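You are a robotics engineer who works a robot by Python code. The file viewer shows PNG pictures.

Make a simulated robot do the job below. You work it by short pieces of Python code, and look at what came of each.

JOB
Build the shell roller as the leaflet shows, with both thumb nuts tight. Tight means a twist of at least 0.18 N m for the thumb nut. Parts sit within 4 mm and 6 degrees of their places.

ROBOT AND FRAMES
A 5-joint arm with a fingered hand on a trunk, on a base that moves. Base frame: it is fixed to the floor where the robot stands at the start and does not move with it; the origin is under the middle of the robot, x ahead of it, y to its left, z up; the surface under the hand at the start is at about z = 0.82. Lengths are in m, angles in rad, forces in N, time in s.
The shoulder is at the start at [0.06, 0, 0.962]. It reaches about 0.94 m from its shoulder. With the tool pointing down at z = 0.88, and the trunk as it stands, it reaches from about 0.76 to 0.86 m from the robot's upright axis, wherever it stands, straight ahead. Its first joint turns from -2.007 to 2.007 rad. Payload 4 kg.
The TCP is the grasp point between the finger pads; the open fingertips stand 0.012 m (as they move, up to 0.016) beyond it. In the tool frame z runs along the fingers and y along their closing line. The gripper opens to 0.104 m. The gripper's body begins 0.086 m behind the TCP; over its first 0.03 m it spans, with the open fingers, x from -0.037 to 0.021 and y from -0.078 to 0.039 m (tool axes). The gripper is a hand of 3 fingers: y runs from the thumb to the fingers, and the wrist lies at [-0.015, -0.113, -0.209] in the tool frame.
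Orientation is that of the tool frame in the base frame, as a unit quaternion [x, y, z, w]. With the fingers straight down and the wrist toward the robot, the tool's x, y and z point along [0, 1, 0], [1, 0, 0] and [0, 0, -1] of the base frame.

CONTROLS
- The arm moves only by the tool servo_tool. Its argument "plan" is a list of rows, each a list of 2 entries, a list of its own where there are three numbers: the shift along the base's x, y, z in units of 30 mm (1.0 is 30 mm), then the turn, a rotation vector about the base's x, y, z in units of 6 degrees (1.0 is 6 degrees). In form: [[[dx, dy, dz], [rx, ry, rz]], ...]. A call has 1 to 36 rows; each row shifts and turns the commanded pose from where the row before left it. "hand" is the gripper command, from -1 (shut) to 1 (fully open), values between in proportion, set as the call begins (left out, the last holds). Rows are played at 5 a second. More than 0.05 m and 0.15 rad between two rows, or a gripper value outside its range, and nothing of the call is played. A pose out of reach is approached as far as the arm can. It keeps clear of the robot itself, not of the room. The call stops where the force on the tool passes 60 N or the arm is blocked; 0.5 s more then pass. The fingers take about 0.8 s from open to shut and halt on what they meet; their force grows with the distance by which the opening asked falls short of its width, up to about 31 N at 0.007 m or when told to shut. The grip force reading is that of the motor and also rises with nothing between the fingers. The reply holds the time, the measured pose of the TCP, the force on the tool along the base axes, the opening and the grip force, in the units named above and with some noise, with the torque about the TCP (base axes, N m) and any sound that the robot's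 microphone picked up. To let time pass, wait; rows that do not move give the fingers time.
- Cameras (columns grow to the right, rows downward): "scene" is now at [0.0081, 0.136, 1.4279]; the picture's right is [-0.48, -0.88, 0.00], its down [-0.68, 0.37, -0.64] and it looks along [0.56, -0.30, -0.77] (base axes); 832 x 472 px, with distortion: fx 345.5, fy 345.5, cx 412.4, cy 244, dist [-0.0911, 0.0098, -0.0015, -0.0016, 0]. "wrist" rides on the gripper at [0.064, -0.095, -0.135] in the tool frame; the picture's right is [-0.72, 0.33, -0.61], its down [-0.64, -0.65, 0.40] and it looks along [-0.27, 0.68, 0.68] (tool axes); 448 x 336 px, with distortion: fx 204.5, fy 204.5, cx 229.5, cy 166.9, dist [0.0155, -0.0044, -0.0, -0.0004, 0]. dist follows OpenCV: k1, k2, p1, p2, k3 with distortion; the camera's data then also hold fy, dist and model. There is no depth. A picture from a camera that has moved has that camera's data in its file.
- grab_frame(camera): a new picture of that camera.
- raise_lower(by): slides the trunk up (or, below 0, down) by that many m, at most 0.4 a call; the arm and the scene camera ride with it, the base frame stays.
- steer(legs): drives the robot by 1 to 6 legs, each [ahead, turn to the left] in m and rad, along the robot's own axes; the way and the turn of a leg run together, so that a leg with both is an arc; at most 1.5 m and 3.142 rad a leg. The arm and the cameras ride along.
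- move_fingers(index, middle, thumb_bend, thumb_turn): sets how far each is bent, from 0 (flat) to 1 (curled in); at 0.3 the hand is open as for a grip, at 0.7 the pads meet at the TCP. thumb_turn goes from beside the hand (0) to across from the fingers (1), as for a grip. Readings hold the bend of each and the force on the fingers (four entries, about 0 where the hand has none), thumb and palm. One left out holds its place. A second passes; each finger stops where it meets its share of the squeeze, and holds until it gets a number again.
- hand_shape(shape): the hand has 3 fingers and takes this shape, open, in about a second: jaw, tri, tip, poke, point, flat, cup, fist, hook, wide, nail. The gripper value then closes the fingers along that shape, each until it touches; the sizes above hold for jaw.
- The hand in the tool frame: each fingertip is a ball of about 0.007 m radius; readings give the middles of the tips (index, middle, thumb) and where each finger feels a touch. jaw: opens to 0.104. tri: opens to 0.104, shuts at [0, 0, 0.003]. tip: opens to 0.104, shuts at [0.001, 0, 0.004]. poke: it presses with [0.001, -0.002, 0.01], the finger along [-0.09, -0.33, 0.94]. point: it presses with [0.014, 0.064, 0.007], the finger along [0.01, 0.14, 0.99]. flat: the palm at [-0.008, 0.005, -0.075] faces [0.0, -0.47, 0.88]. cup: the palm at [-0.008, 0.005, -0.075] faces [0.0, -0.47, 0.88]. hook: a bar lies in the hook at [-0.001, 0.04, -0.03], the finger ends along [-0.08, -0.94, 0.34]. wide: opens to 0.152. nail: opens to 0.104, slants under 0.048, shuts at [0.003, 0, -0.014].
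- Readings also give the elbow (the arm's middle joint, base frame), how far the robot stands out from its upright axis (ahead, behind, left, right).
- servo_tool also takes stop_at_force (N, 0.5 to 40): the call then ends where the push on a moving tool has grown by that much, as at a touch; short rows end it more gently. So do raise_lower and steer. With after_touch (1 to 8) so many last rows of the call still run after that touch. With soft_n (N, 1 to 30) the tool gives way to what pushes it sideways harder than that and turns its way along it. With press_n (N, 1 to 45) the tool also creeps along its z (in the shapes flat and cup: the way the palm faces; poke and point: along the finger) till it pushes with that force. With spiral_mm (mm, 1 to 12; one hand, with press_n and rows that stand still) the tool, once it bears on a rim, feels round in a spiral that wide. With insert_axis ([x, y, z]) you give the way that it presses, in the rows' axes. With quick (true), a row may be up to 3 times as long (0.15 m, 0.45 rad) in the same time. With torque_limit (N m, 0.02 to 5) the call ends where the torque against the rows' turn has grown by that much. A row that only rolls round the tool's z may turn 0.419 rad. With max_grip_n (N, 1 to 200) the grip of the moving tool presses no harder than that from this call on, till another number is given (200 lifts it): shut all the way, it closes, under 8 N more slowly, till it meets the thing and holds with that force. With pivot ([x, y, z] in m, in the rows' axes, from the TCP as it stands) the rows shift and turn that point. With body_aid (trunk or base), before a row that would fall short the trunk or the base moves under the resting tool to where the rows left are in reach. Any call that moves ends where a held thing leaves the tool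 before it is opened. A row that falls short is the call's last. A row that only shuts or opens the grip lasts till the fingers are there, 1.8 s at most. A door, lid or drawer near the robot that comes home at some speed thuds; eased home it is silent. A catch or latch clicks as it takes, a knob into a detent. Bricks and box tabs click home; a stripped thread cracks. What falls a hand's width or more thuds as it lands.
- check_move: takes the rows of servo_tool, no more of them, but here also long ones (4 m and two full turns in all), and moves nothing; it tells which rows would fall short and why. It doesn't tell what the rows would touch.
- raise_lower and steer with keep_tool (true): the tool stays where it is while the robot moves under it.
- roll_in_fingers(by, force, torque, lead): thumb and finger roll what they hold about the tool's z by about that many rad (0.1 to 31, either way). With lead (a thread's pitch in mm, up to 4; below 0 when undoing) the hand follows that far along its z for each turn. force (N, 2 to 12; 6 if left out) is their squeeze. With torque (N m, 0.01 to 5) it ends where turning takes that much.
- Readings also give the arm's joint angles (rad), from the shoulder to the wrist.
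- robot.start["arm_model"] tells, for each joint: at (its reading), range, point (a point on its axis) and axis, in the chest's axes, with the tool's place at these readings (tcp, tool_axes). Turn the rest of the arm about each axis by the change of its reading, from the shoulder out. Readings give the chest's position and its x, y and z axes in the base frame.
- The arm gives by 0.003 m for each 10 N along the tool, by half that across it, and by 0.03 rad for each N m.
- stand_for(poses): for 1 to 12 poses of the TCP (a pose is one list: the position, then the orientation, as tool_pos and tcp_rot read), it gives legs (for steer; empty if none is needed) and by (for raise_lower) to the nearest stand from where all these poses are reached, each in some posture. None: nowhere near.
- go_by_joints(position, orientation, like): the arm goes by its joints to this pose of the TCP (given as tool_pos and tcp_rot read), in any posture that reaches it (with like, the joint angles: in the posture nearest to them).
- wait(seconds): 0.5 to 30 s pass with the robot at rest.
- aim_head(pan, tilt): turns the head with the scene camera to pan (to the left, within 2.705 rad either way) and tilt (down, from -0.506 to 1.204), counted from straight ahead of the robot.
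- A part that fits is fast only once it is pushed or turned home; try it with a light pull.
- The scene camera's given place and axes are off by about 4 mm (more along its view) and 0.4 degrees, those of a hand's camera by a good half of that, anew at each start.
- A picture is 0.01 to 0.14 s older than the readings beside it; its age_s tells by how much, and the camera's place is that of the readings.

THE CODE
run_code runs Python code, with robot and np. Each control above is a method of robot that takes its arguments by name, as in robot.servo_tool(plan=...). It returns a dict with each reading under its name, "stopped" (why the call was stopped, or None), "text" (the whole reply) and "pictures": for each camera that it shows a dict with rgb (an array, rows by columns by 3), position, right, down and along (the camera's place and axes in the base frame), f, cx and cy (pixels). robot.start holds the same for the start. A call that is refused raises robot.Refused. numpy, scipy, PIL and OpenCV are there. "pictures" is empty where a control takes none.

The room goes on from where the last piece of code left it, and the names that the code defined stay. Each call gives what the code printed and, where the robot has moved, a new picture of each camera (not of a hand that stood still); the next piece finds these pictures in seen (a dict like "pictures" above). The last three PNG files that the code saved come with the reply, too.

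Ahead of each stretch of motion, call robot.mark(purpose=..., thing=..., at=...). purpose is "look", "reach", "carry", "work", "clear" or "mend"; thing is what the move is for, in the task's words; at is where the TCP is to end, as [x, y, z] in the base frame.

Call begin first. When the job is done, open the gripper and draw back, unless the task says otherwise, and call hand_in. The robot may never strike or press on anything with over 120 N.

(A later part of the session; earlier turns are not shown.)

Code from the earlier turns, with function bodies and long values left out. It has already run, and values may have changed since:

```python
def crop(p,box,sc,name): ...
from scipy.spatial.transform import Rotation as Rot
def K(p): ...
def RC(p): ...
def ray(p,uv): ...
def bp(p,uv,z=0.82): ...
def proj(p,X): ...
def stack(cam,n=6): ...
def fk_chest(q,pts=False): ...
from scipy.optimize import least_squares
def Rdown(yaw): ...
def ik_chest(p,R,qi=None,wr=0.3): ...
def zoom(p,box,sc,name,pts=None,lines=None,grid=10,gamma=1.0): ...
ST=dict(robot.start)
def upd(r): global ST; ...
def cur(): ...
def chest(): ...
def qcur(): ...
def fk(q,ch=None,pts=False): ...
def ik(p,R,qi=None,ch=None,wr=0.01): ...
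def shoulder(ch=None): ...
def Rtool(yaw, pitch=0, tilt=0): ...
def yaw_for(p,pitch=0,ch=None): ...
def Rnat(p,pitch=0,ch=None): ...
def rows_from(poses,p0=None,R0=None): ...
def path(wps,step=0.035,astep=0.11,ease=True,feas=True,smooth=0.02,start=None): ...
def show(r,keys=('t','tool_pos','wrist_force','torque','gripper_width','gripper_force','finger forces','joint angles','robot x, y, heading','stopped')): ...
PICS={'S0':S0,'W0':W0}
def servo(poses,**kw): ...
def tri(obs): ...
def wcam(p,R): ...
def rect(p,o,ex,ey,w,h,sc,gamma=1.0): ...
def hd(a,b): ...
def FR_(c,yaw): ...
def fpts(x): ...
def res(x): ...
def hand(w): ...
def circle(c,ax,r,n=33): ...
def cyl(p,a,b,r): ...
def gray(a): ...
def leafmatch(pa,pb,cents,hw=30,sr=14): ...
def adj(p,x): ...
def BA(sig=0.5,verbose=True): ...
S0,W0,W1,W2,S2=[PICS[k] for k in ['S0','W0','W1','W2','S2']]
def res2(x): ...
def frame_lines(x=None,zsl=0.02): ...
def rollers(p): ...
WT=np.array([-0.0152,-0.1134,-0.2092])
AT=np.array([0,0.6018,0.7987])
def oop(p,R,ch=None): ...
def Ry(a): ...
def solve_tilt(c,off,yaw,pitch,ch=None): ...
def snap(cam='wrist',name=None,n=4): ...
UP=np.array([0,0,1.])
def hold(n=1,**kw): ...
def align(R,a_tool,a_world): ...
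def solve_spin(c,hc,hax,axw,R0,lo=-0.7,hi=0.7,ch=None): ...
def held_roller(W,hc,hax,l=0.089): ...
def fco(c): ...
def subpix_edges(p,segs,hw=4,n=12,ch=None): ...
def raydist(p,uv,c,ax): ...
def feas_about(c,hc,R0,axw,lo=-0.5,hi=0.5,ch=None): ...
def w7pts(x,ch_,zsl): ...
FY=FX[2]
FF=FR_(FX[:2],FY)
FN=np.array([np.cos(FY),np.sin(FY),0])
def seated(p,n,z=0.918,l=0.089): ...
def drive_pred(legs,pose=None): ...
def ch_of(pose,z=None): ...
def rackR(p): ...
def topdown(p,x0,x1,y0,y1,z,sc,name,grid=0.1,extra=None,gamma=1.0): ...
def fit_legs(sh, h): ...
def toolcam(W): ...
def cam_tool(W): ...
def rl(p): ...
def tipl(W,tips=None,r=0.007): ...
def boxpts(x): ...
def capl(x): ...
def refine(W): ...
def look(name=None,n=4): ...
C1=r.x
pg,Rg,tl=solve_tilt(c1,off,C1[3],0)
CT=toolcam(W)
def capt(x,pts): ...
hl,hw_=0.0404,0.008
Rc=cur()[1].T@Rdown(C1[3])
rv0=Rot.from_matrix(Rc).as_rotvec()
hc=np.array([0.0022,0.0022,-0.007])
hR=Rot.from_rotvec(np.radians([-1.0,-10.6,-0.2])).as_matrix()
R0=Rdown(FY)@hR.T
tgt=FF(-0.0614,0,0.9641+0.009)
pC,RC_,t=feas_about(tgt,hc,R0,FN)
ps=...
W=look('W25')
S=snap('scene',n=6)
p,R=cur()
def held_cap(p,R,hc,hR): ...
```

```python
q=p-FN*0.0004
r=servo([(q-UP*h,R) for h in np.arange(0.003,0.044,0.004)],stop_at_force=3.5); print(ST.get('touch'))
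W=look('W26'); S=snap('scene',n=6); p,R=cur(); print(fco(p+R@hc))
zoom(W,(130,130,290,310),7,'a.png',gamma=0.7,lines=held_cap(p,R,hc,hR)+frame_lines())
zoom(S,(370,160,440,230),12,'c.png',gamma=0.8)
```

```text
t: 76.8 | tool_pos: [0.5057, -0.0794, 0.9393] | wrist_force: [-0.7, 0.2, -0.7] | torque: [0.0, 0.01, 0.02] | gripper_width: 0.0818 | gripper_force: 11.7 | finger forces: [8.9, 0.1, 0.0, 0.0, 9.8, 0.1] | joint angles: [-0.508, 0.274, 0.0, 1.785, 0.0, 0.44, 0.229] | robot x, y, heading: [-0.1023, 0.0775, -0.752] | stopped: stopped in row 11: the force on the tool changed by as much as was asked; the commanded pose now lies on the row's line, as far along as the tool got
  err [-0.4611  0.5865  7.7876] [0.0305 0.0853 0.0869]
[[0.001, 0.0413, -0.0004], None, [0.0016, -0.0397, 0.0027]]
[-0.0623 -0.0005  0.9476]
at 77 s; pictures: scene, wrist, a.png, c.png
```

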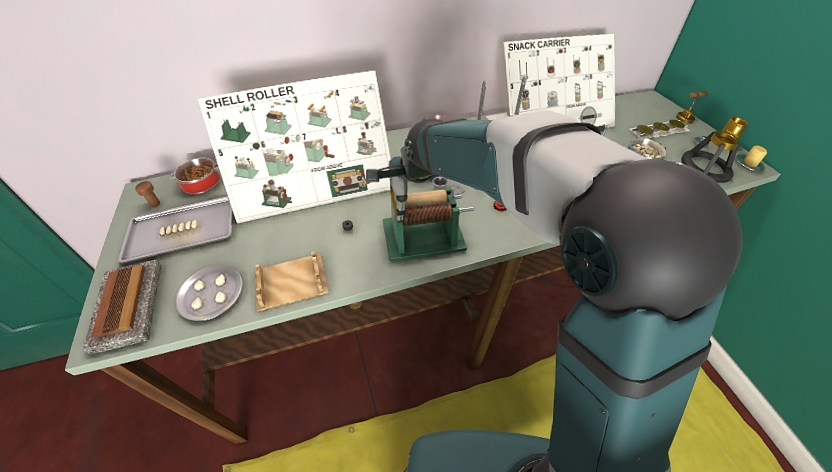

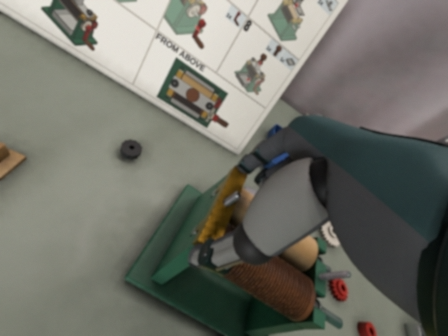

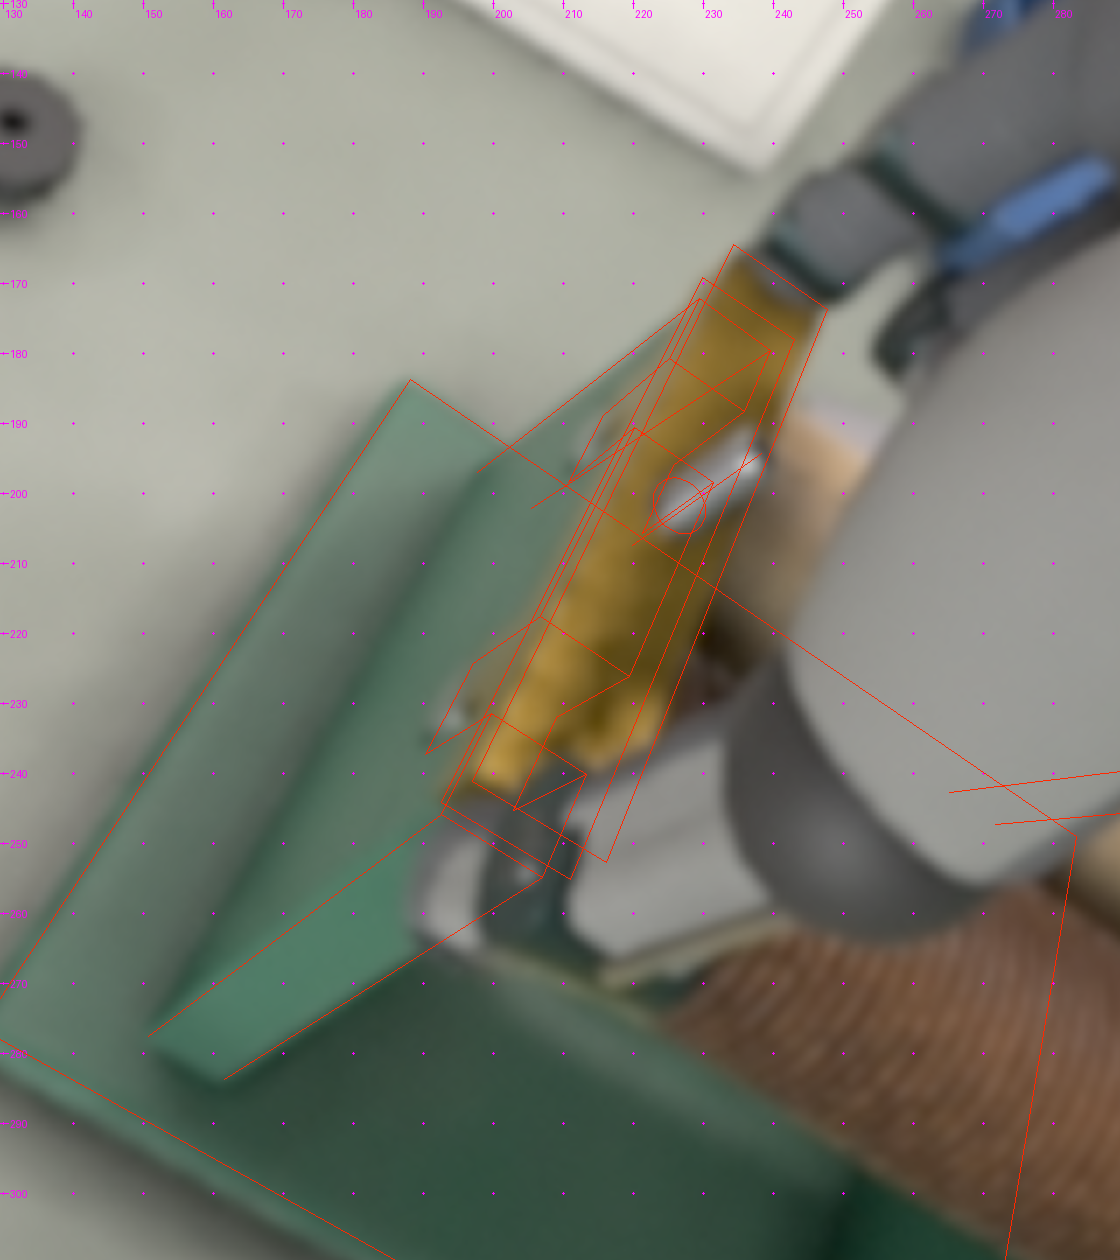

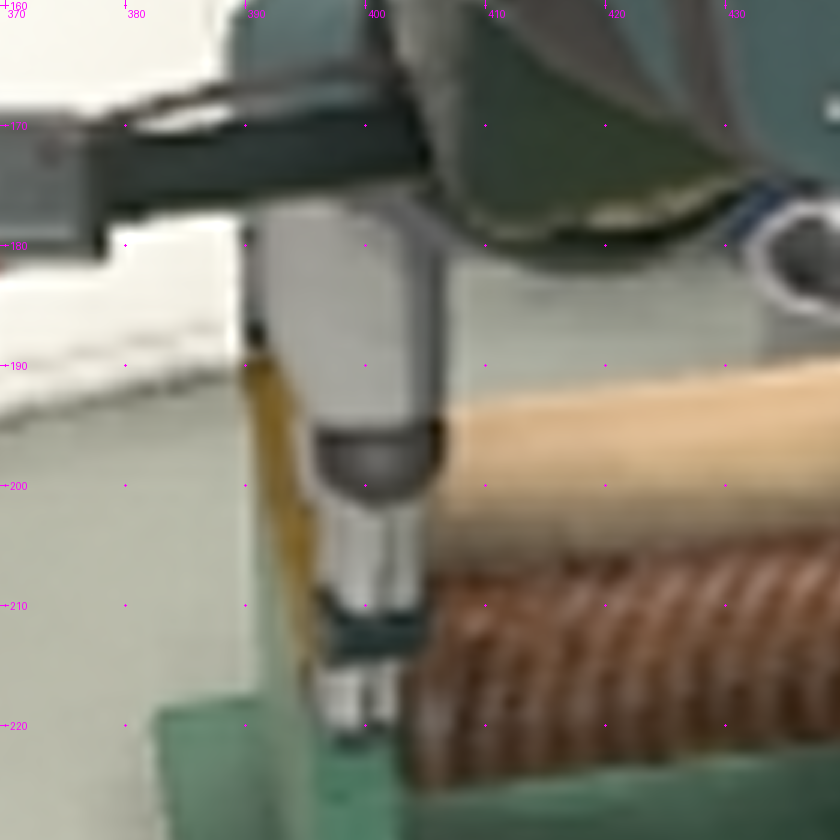

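```python
robot.mark(purpose='clear',thing='first cap',at=(p+UP*0.075).tolist())
q=p+UP*0.075
r=servo([(p,R)]*2+path([(p+UP*0.03,R),(q,R)],step=0.022),hand=hand(0.1),max_grip_n=200)
W=look('W27'); S=snap('scene',name='SB5',n=6)
def capw(u,z): return np.array([*FF(u,0,0)[:2],z,FY,0.0809,0.016])
zoom(W,(120,150,290,320),7,'a.png',gamma=0.7,lines=capl(capw(-0.0614,0.9427)))
zoom(S,(370,170,440,240),12,'c.png',gamma=0.8,lines=capl(capw(-0.0614,0.9427)))
zoom(S,(560,165,680,225),11,'b.png',gamma=0.7)
```

```text
t: 79.4 | tool_pos: [0.5081, -0.0798, 1.0169] | wrist_force: [-0.5, 0.7, 0.7] | torque: [0.03, 0.02, 0.03] | gripper_width: 0.0972 | gripper_force: 0.1 | finger forces: [0.0, 0.0, 0.0, 0.0, 0.0, 0.0] | joint angles: [-0.508, 0.215, 0.0, 1.639, 0.0, 0.644, 0.229] | robot x, y, heading: [-0.1023, 0.0775, -0.752] | stopped: None
  err [ 2.2984 -0.2861  1.4617] [0.0005 0.0662 0.0685]
at 79 s; pictures: scene, wrist, a.png, c.png, b.png
```

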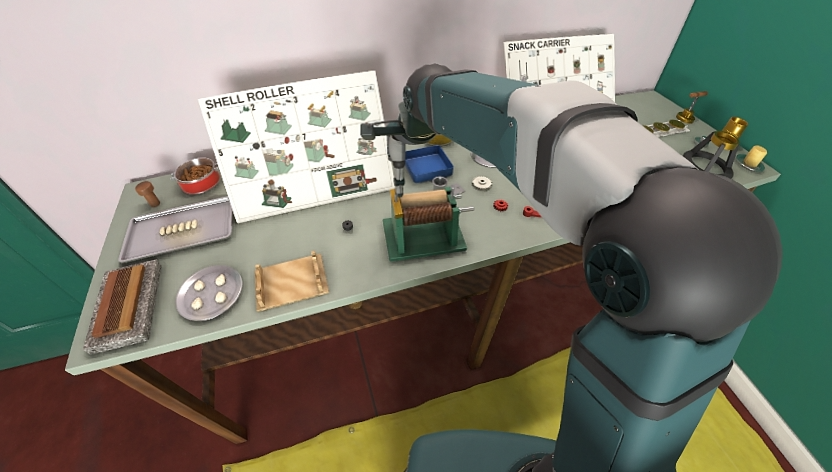

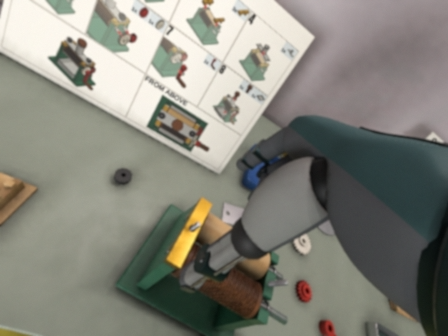

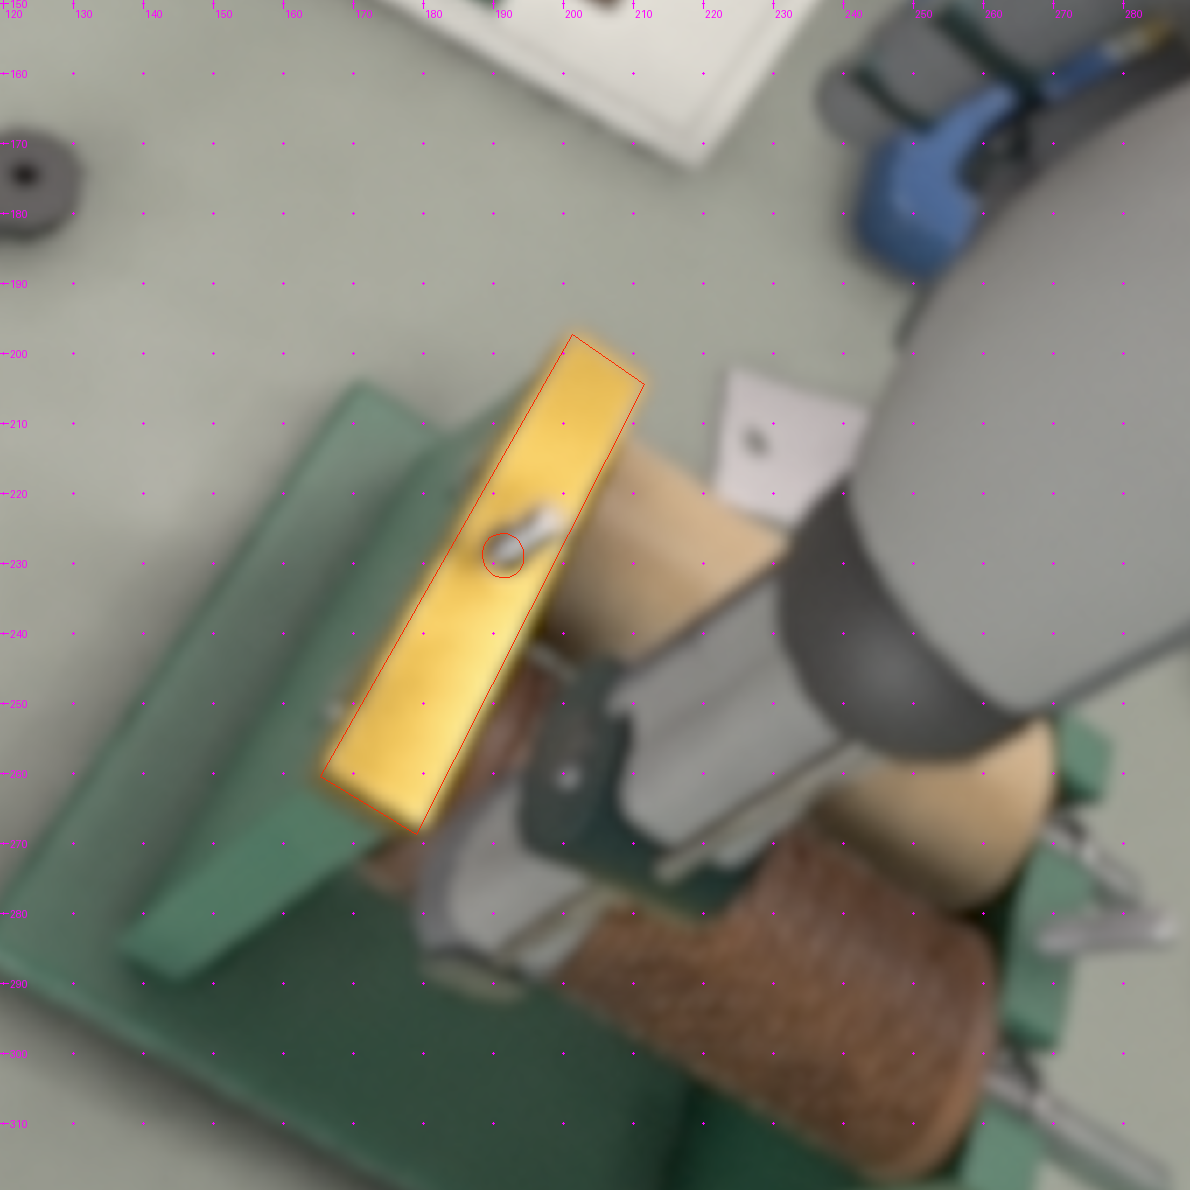

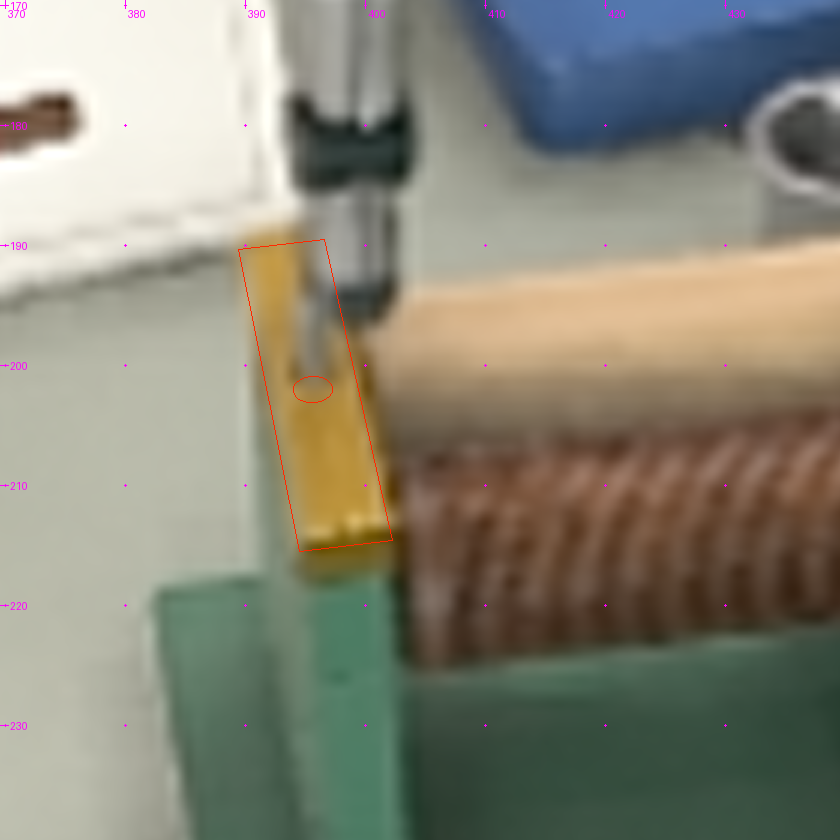

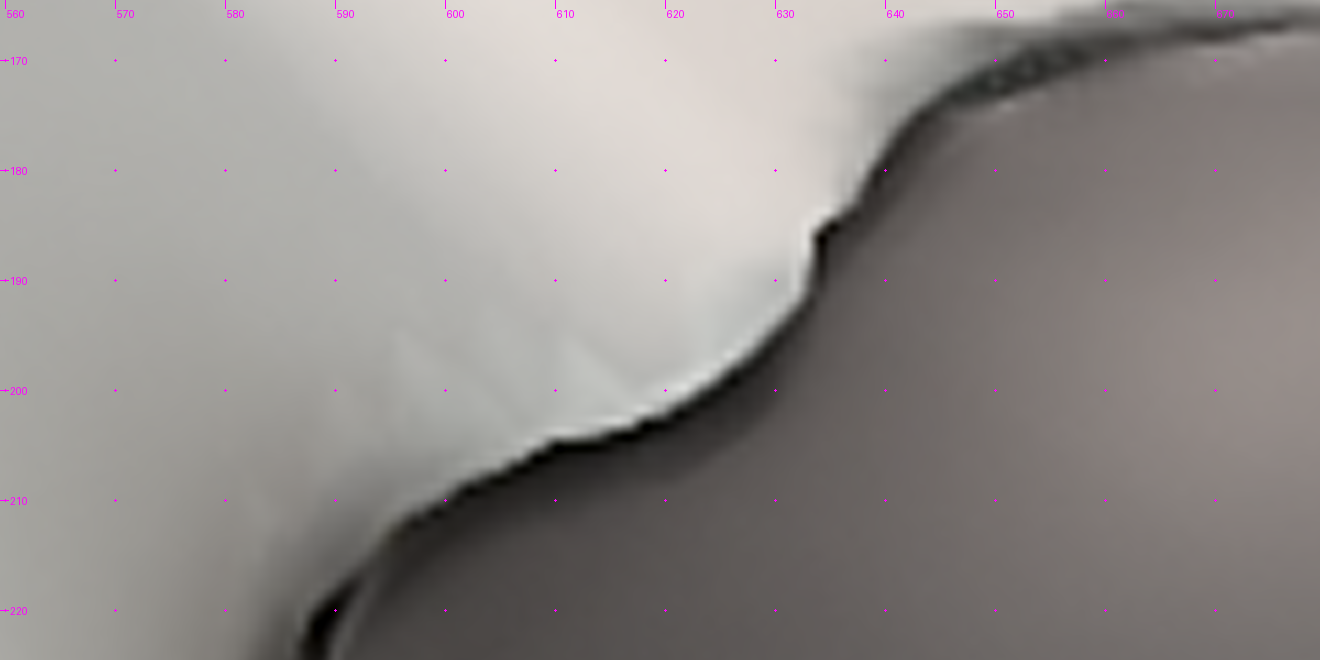

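```python
SB4=PICS['SB4']; S2=PICS['S2']
TE=bp(S0,[(67,328.5),(250,290),(450,258.5),(700,214),(812,194)],0.821); print(TE)
d=TE[-1]-TE[0]; d/=np.linalg.norm(d); TN=np.array([-d[1],d[0],0]); TD=float(np.mean(TE@TN)); print(np.degrees(np.arctan2(TN[1],TN[0])),TD,TE@TN)
print('rods',[tri([(S2,a),(SB4,b)]) for a,b in [((495,73),(484.3,80.5)),((481.5,151),(474.5,156)),((538.5,70),(526,76)),((519,147),(509.5,152))]])
print('nut2',tri([(S2,(487,123)),(SB4,(474,129.5))]))
zoom(SB4,(555,170,675,230),11,'a.png',gamma=0.7)
zoom(SB4,(400,60,560,200),8,'b.png',gamma=0.8)
topdown(S2,0.0,1.0,-1.3,0.0,0.825,1000,'c.png')
```

```text
[[ 0.5862  0.6371  0.821 ]
 [ 0.4991  0.2585  0.821 ]
 [ 0.3707 -0.156   0.821 ]
 [ 0.1711 -0.8286  0.821 ]
 [ 0.0318 -1.2831  0.821 ]]
-16.10241793923988 0.39487478675216947 [0.3865 0.4078 0.3994 0.3942 0.3865]
rods [(array([ 0.6526, -0.4442,  1.065 ]), [[0.0, -0.6], [-0.0, 0.6]]), (array([ 0.6124, -0.4076,  0.8725]), [[-0.0, -0.7], [0.0, 0.7]]), (array([ 0.582 , -0.5155,  1.0871]), [[0.0, -0.4], [-0.0, 0.4]]), (array([ 0.5787, -0.5141,  0.8692]), [[-0.0, 0.4], [-0.0, -0.4]])]
nut2 (array([ 0.7717, -0.5533,  0.8326]), [[0.0, -0.4], [-0.0, 0.4]])
at 79 s; pictures: a.png, b.png, c.png
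```

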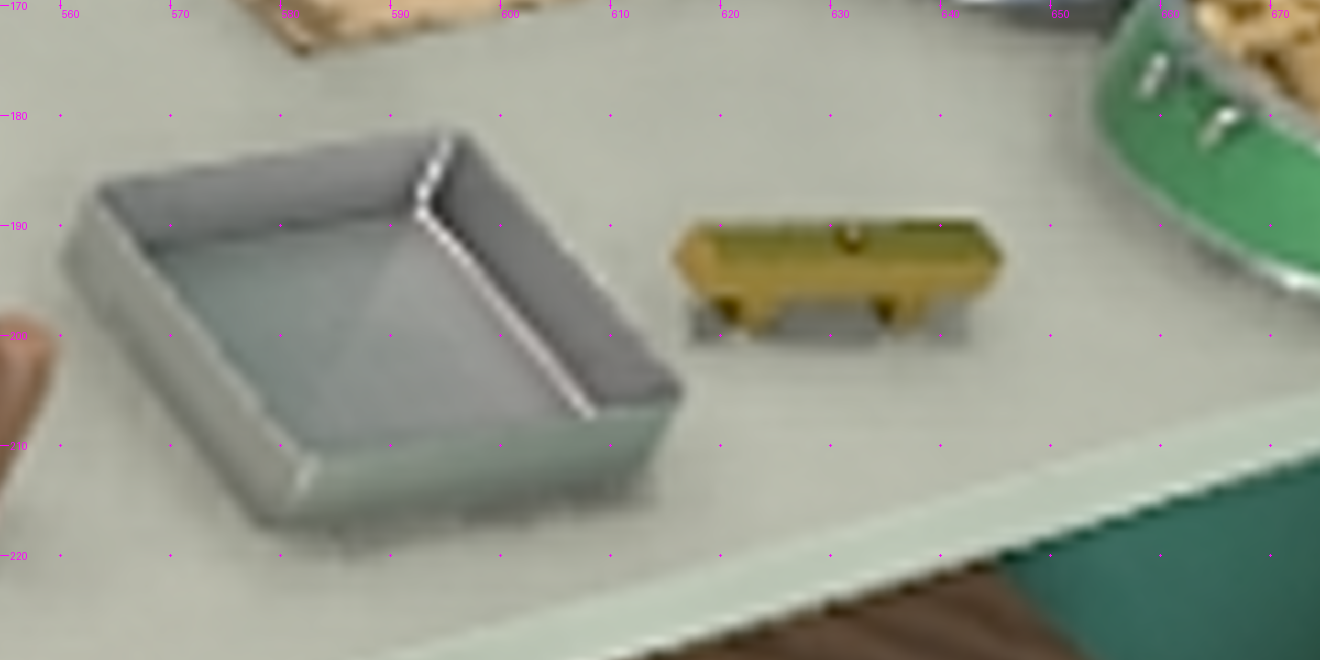

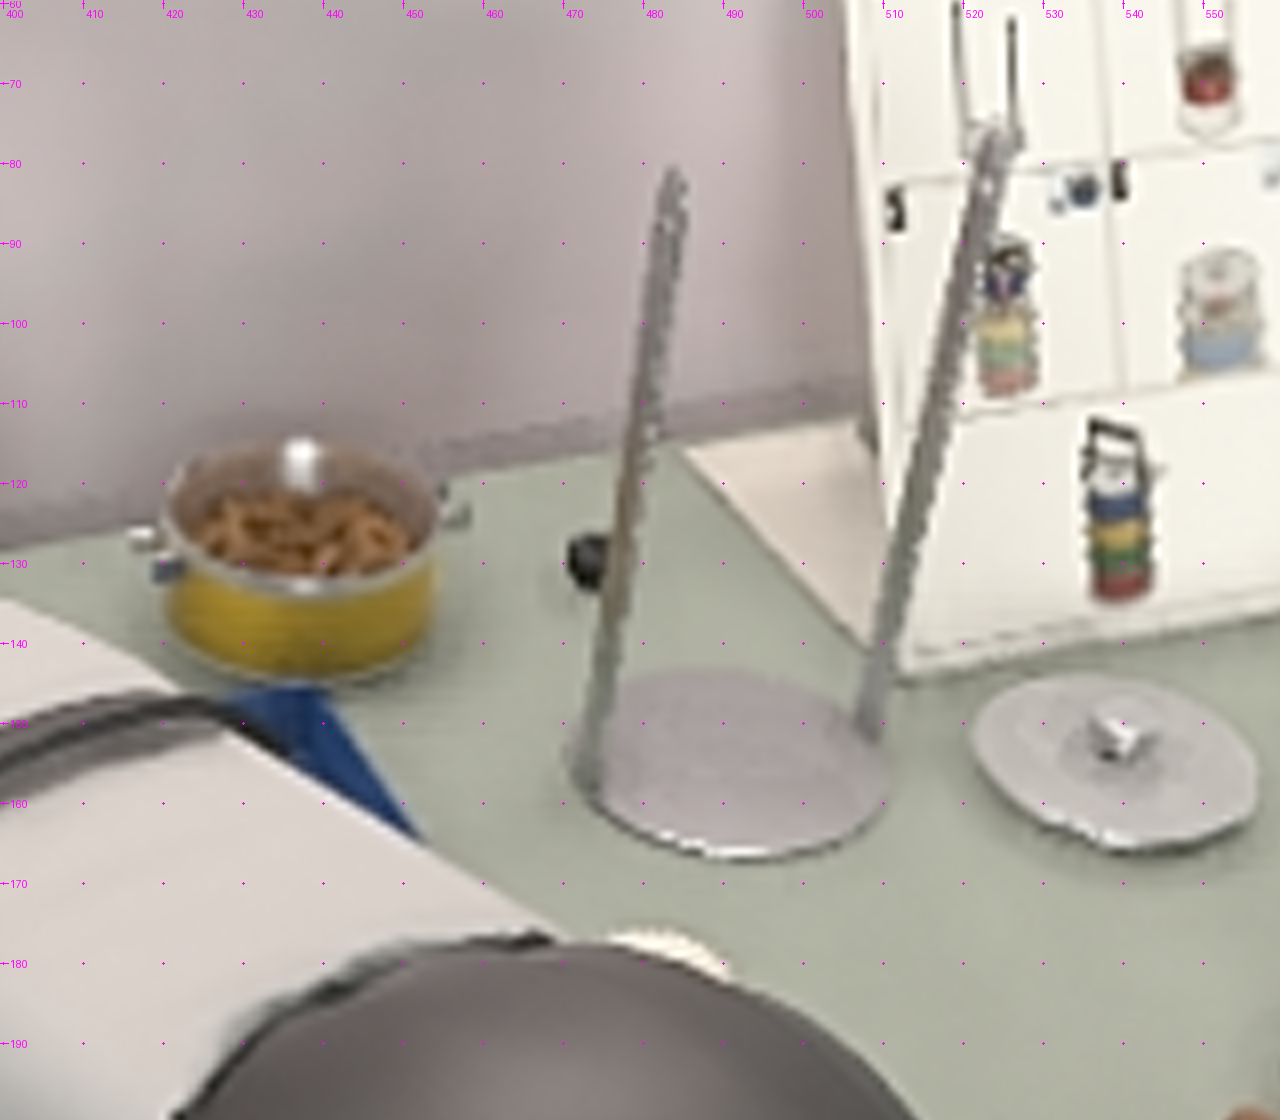

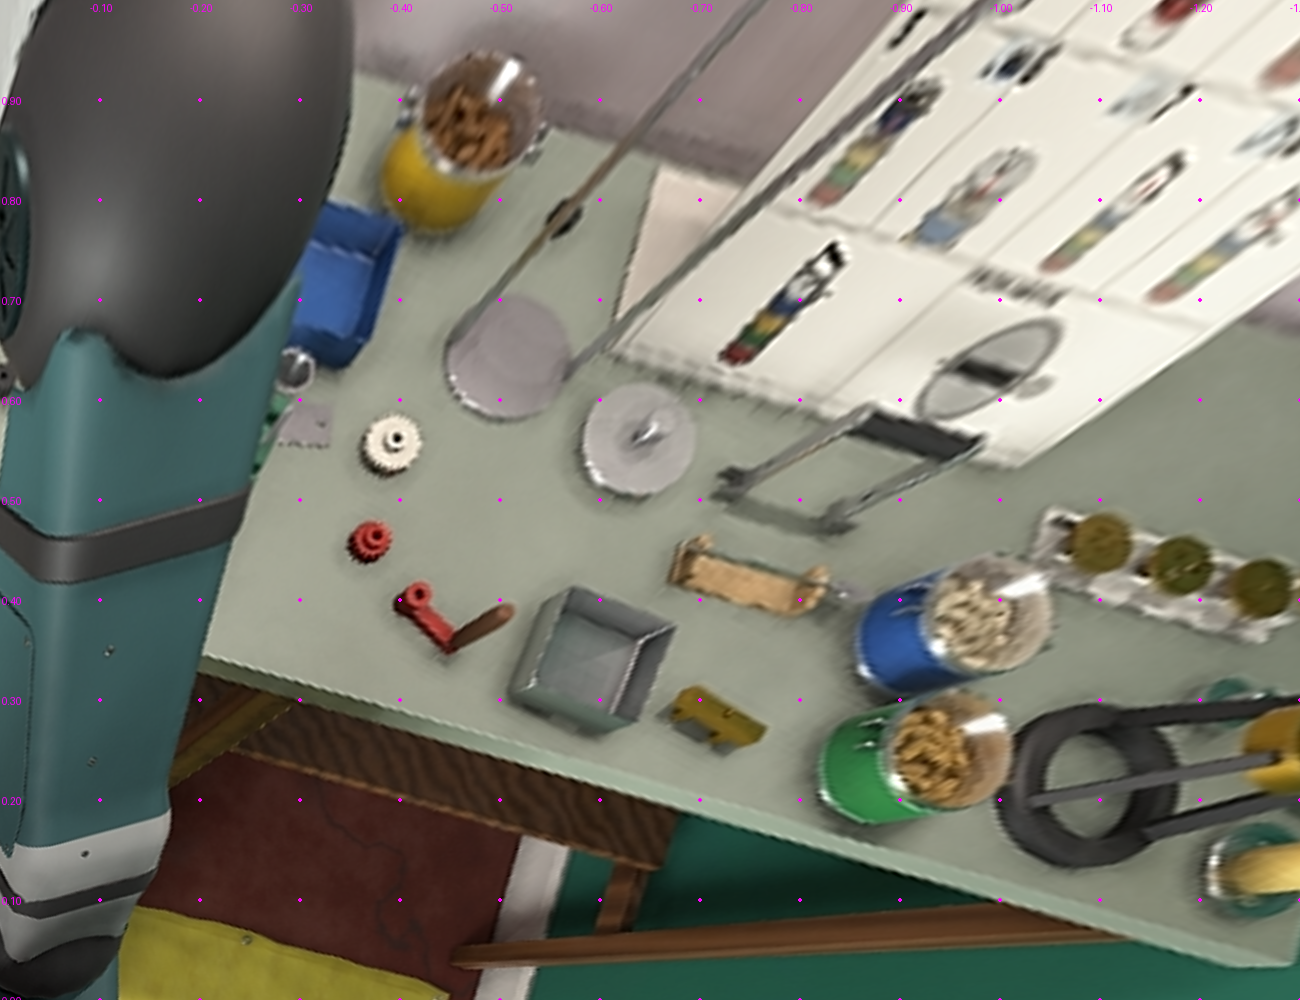

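```python
obs2=[(SB4,[(617.8,189.5),(643,189.3),(645.8,193),(620,193.7),(632,191)],0.7),(S0,[(629,195.5),(656.7,196.8),(659,200.7),(630.5,199.7),(644,198)],0.7)]
# long axis points to the left (heading ~60 deg): order far-left corner etc. handled by cap frame with 'far' = left end
def boxpts2(x):
    F=FR_(x[:2],x[2]); l,w,z=0.0404,0.008,0.8435
    return np.array([F(w,l,z),F(w,-l,z),F(-w,-l,z),F(-w,l,z),F(0,0,z)])
r=least_squares(lambda x:np.concatenate([(proj(p,boxpts2(x))-uv).ravel()/s for p,uv,s in obs2]),[0.285,-0.7,1.05],x_scale=0.001); C2=r.x; print(C2,np.degrees(C2[2]),np.round(r.fun,1))
def stand_shoulder(p,R,rw):
    a=R@AT; az=np.arctan2(a[1],a[0]); w=p+R@WT
    return w[:2]-rw*np.array([np.cos(az),np.sin(az)]),az
for phi in (-18,-22,-26,-30):
    t=np.radians(phi)
    R1=Rtool(C2[2]-np.pi/2,0,t); s1,a1_=stand_shoulder(np.r_[C2[:2],0.841],R1,0.47)
    R2=Rtool(FY+np.pi/2,0,t); s2,a2_=stand_shoulder(FF(0.0614,0,0.94),R2,0.55)
    print(phi,np.degrees([a1_,a2_]),s1,TD-s1@TN[:2],s2,TD-s2@TN[:2],R1[:,2])
```

```text
[ 0.2783 -0.702   1.0412] 59.65660949128049 [-0.9  0.7 -0.  -0.2  0.1 -0.1 -0.3  0.1 -0.6  0.6 -0.5 -0.3  0.5 -0.4
  0.8  0.   0.6 -0.2  0.2  0. ]
-18 [-52.643   43.2584] [-0.0794 -0.2278] 0.4079209760620898 [-0.0355 -0.6516] 0.24822770772476455 [-0.1561 -0.2667 -0.9511]
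-22 [-56.7787  39.1228] [-0.0446 -0.1961] 0.38329190764028825 [-0.0744 -0.6159] 0.295560533889233 [-0.1892 -0.3233 -0.9272]
-26 [-60.5342  35.3673] [-0.0113 -0.1682] 0.35907372468622145 [-0.1088 -0.5815] 0.33810311785541314 [-0.2215 -0.3783 -0.8988]
-30 [-63.9113  31.9901] [ 0.02   -0.1437] 0.33581440658973427 [-0.1389 -0.549 ] 0.37610268305009104 [-0.2526 -0.4315 -0.866 ]
at 79 s; pictures: none, as the robot has not moved
```

```python
phi2=np.radians(-22)
R1=Rtool(C2[2]-np.pi/2,0,phi2); s1,_=stand_shoulder(np.r_[C2[:2],0.841],R1,0.47)
for h in (-78,-82,-86):
    legs=fit_legs(s1,np.radians(h)); print(h,np.round(legs,3).tolist(),drive_pred(legs))
legs=fit_legs(s1,np.radians(-84)); PRED=drive_pred(legs); print(legs,fk(qcur(),ch_of(PRED))[0])
robot.mark(purpose='reach',thing='second cap',at=fk(qcur(),ch_of(PRED))[0].tolist())
r=upd(robot.steer(legs=legs)); show(r); print(PRED,shoulder(),s1)
W=look('W28'); S=snap('scene',name='SC1')
def capl2(x): return capl(np.array([x[0],x[1],0.8435,x[2],0.0809,0.016]))
zoom(W,(0,0,448,336),3,'a.png',gamma=0.8,lines=capl2(C2),grid=20)
```

```text
-78 [[-0.003, -0.611], [0.222, 0.0]] [-0.057  -0.1374 -1.3614]
-82 [[0.057, -0.681], [0.166, 0.0]] [-0.0529 -0.1367 -1.4312]
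-86 [[0.106, -0.751], [0.12, 0.0]] [-0.0487 -0.1362 -1.501 ]
[[0.0828851147843269, -0.7158980257257216], [0.14220794297999614, 0.0]] [ 0.3055 -0.6545  1.0159]
t: 82.7 | tool_pos: [0.3005, -0.6635, 1.0174] | wrist_force: [-0.1, 0.0, 0.3] | torque: [0.02, 0.0, 0.0] | gripper_width: 0.0972 | gripper_force: 0.1 | finger forces: [0.0, 0.0, 0.0, 0.0, 0.0, 0.0] | joint angles: [-0.51, 0.216, 0.0, 1.637, 0.0, 0.646, 0.236] | robot x, y, heading: [-0.0506, -0.1431, -1.472] | stopped: None
[-0.0508 -0.1364 -1.4661] [-0.0467 -0.201   0.9615] [-0.0446 -0.1961]
at 83 s; pictures: scene, wrist, a.png
```

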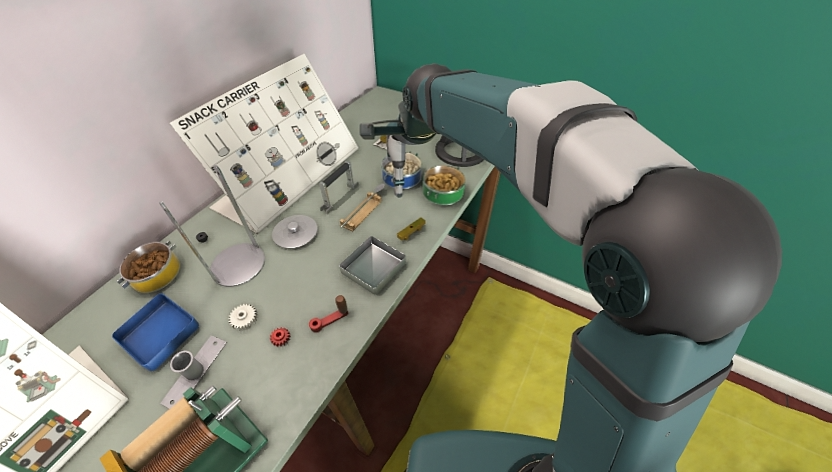

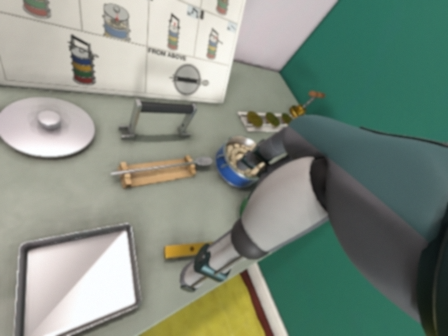

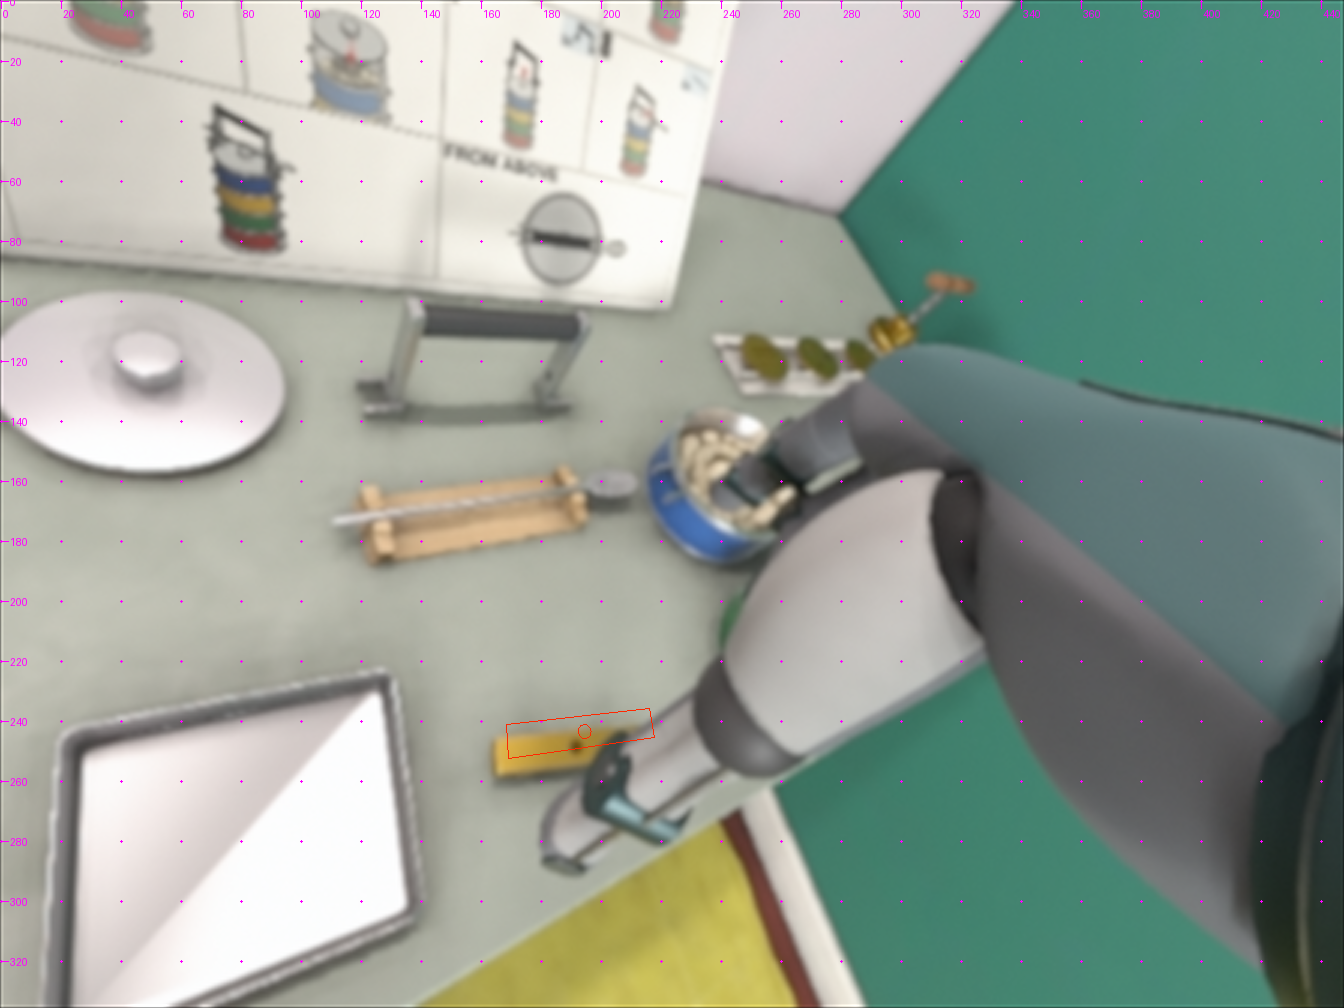

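```python
SC1=PICS['SC1']
zoom(SC1,(90,370,290,472),6.5,'a.png',gamma=0.8,lines=frame_lines()+seated(SC1,-0.0216,l=0.106)+seated(SC1,0.0216))
zoom(SC1,(215,200,440,360),6,'b.png',gamma=0.8,lines=capl2(C2))
zoom(SC1,(110,150,290,310),7,'c.png',gamma=0.8)
```

```text
at 83 s; pictures: a.png, b.png, c.png
```

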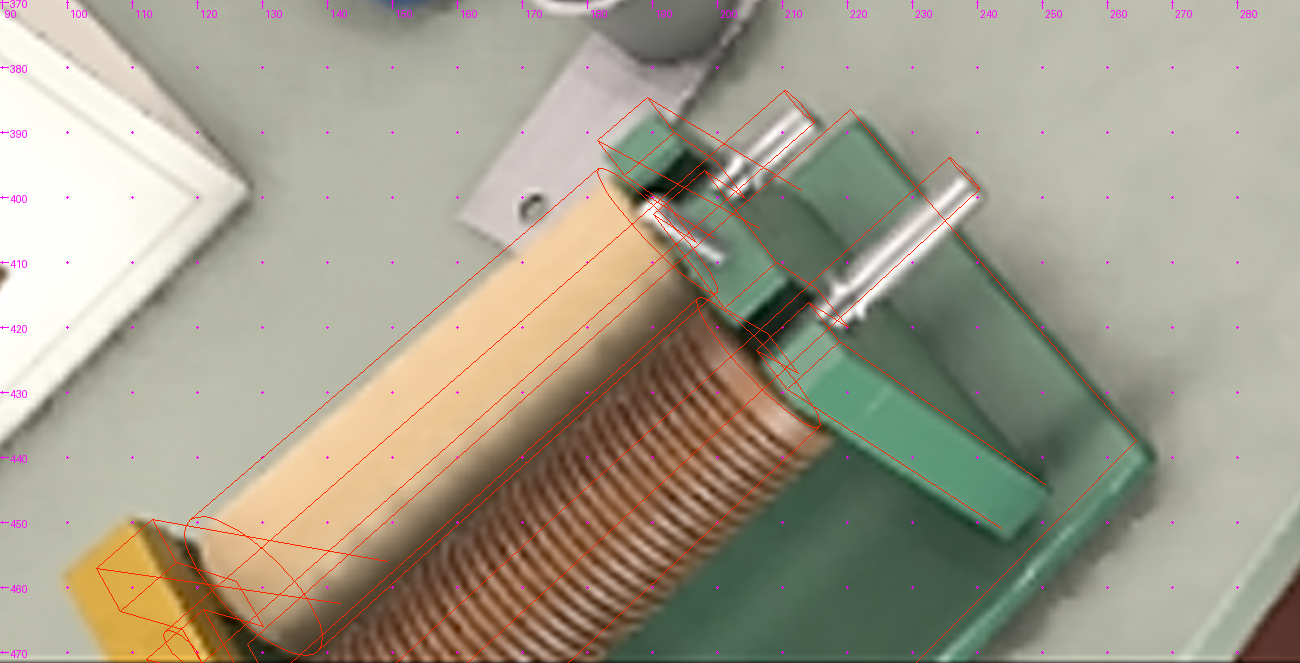

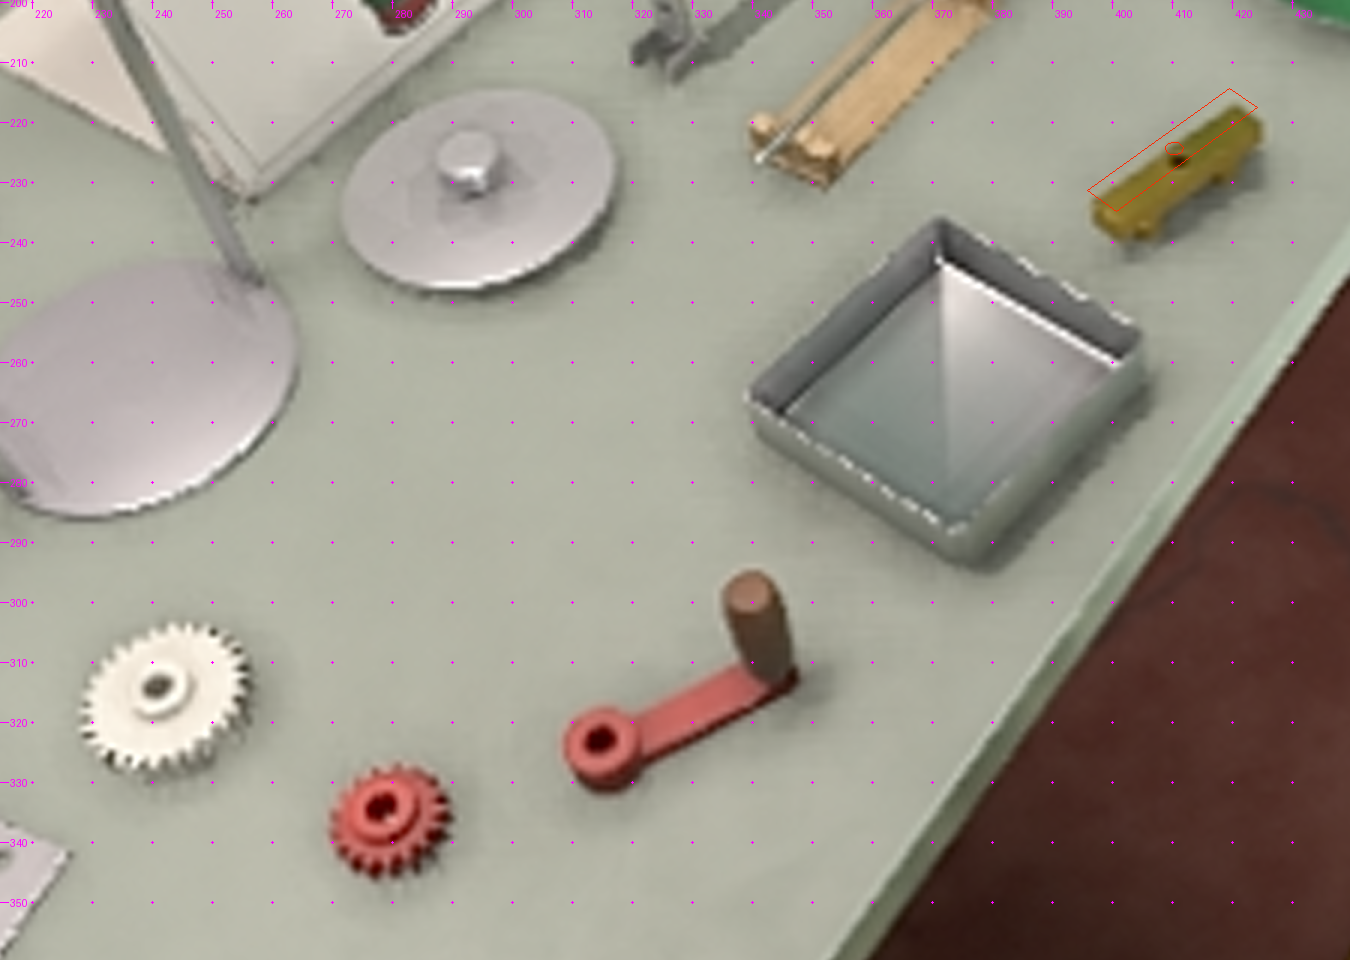

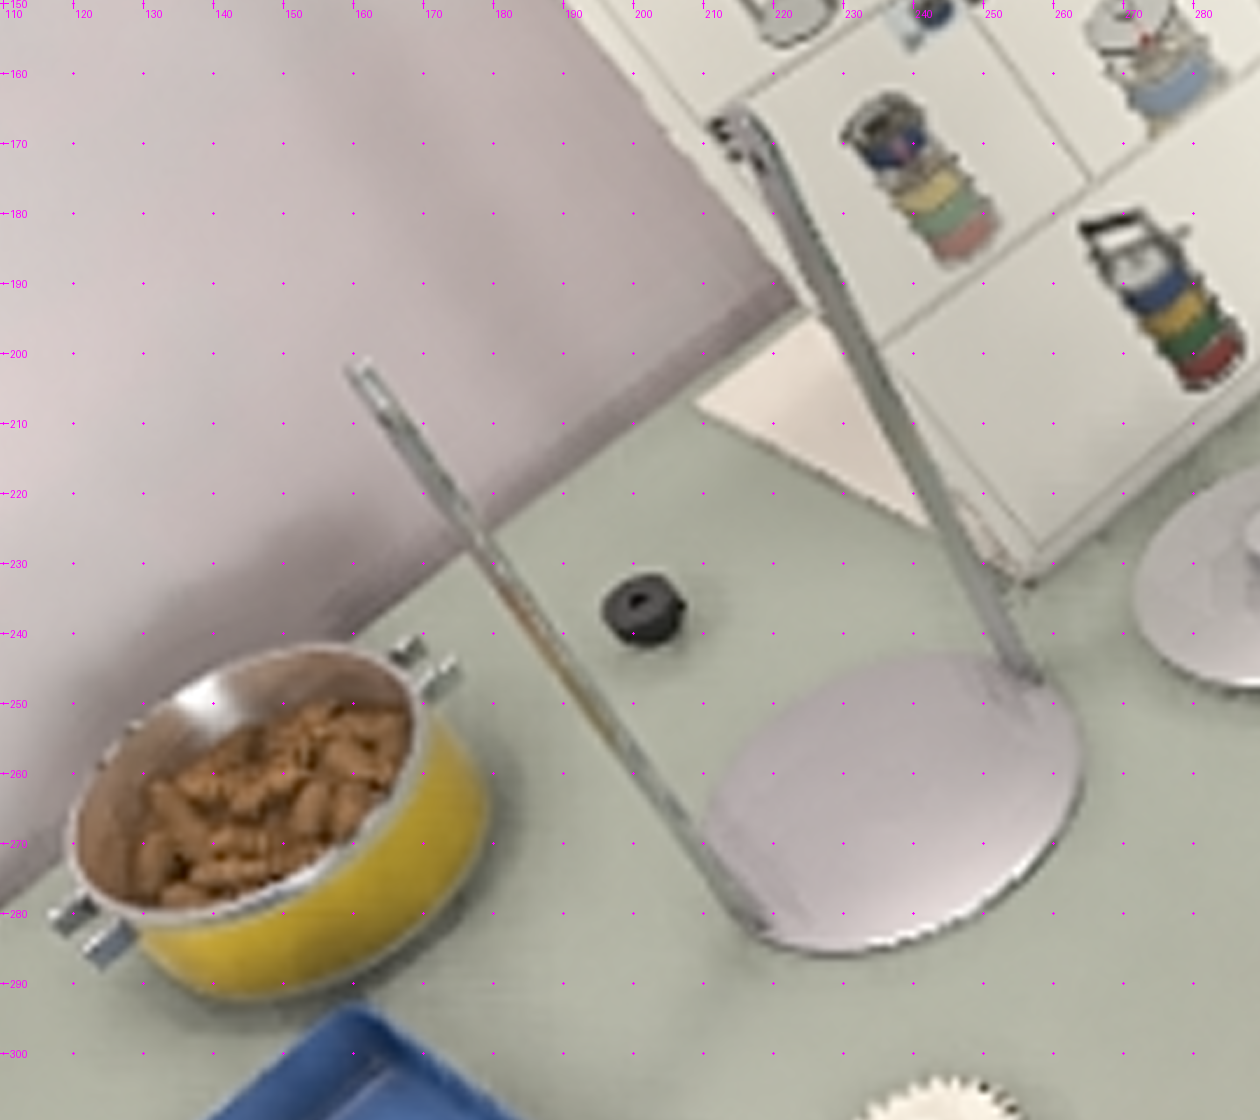

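```python
W=PICS['W28']
def boxpts2(x):
    F=FR_(x[:2],x[2]); l,w,z=0.0404,0.008,0.8428
    return np.array([F(w,l,z),F(w,-l,z),F(-w,-l,z),F(-w,l,z),F(0,0,z)])
def capl2(x): return capl(np.array([x[0],x[1],0.8428,x[2],0.0809,0.016]))
f=lambda x:np.r_[(proj(W,boxpts2(x)[[0,3,4]])-[(164.3,246),(165,257.3),(192,248.3)]).ravel(),0.7*(proj(SC1,boxpts2(x))-[(396.5,233.5),(420.3,217),(425,220),(401.3,237),(411,226.2)]).ravel()]
r=least_squares(f,C2,x_scale=0.001); C2=r.x; print(C2,np.degrees(C2[2]),np.round(r.fun,1))
off=np.array([0.0,0,0.0035])
c2=np.r_[C2[:2],0.8428-0.0045]
pg,Rg,tl=solve_tilt(c2,off,C2[2]-np.pi/2,0); print(pg,np.degrees(tl),ik(pg,Rg))
ph=pg+UP*0.04
robot.mark(purpose='reach',thing='second cap',at=pg.tolist())
servo(path([(ph+UP*0.03,Rg),(ph,Rg)],step=0.028),hand=hand(0.036)); print(ST['fingertips'])
W=look('W29')
zoom(W,(120,130,300,300),7,'a.png',gamma=0.7,lines=capl2(C2))
```

```text
[ 0.2755 -0.6941  1.0284] 58.923907010247675 [ 0.7 -0.2  0.4  0.3 -0.4  0.  -0.4  0.4 -0.2  0.  -0.2  0.2 -0.4  0.4
 -0.3  0.6]
[ 0.2762 -0.693   0.8416] -20.648925199163575 (array([-0.4952,  0.4253,  1.8888,  0.1007, -0.5594]), np.float64(3.404083968694216e-09), np.float64(3.1617744092469856e-05))
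t: 85.2 | tool_pos: [0.2759, -0.6915, 0.8798] | wrist_force: [0.6, -1.3, -0.4] | torque: [0.0, 0.0, -0.03] | gripper_width: 0.0353 | gripper_force: 0.0 | finger forces: [0.0, 0.0, 0.1, 0.0, 0.0, 0.0] | joint angles: [-0.496, 0.36, 0.0, 1.869, 0.0, 0.182, -0.56] | robot x, y, heading: [-0.0506, -0.1429, -1.473] | stopped: None
  err [-0.272   1.5323 -1.7752] [-0.2819 -0.1498  0.0943]
[[-0.0006, 0.025, 0.004], [-0.0094, -0.004, -0.0464], [-0.0003, -0.0257, 0.0026]]
at 85 s; pictures: scene, wrist, a.png
```

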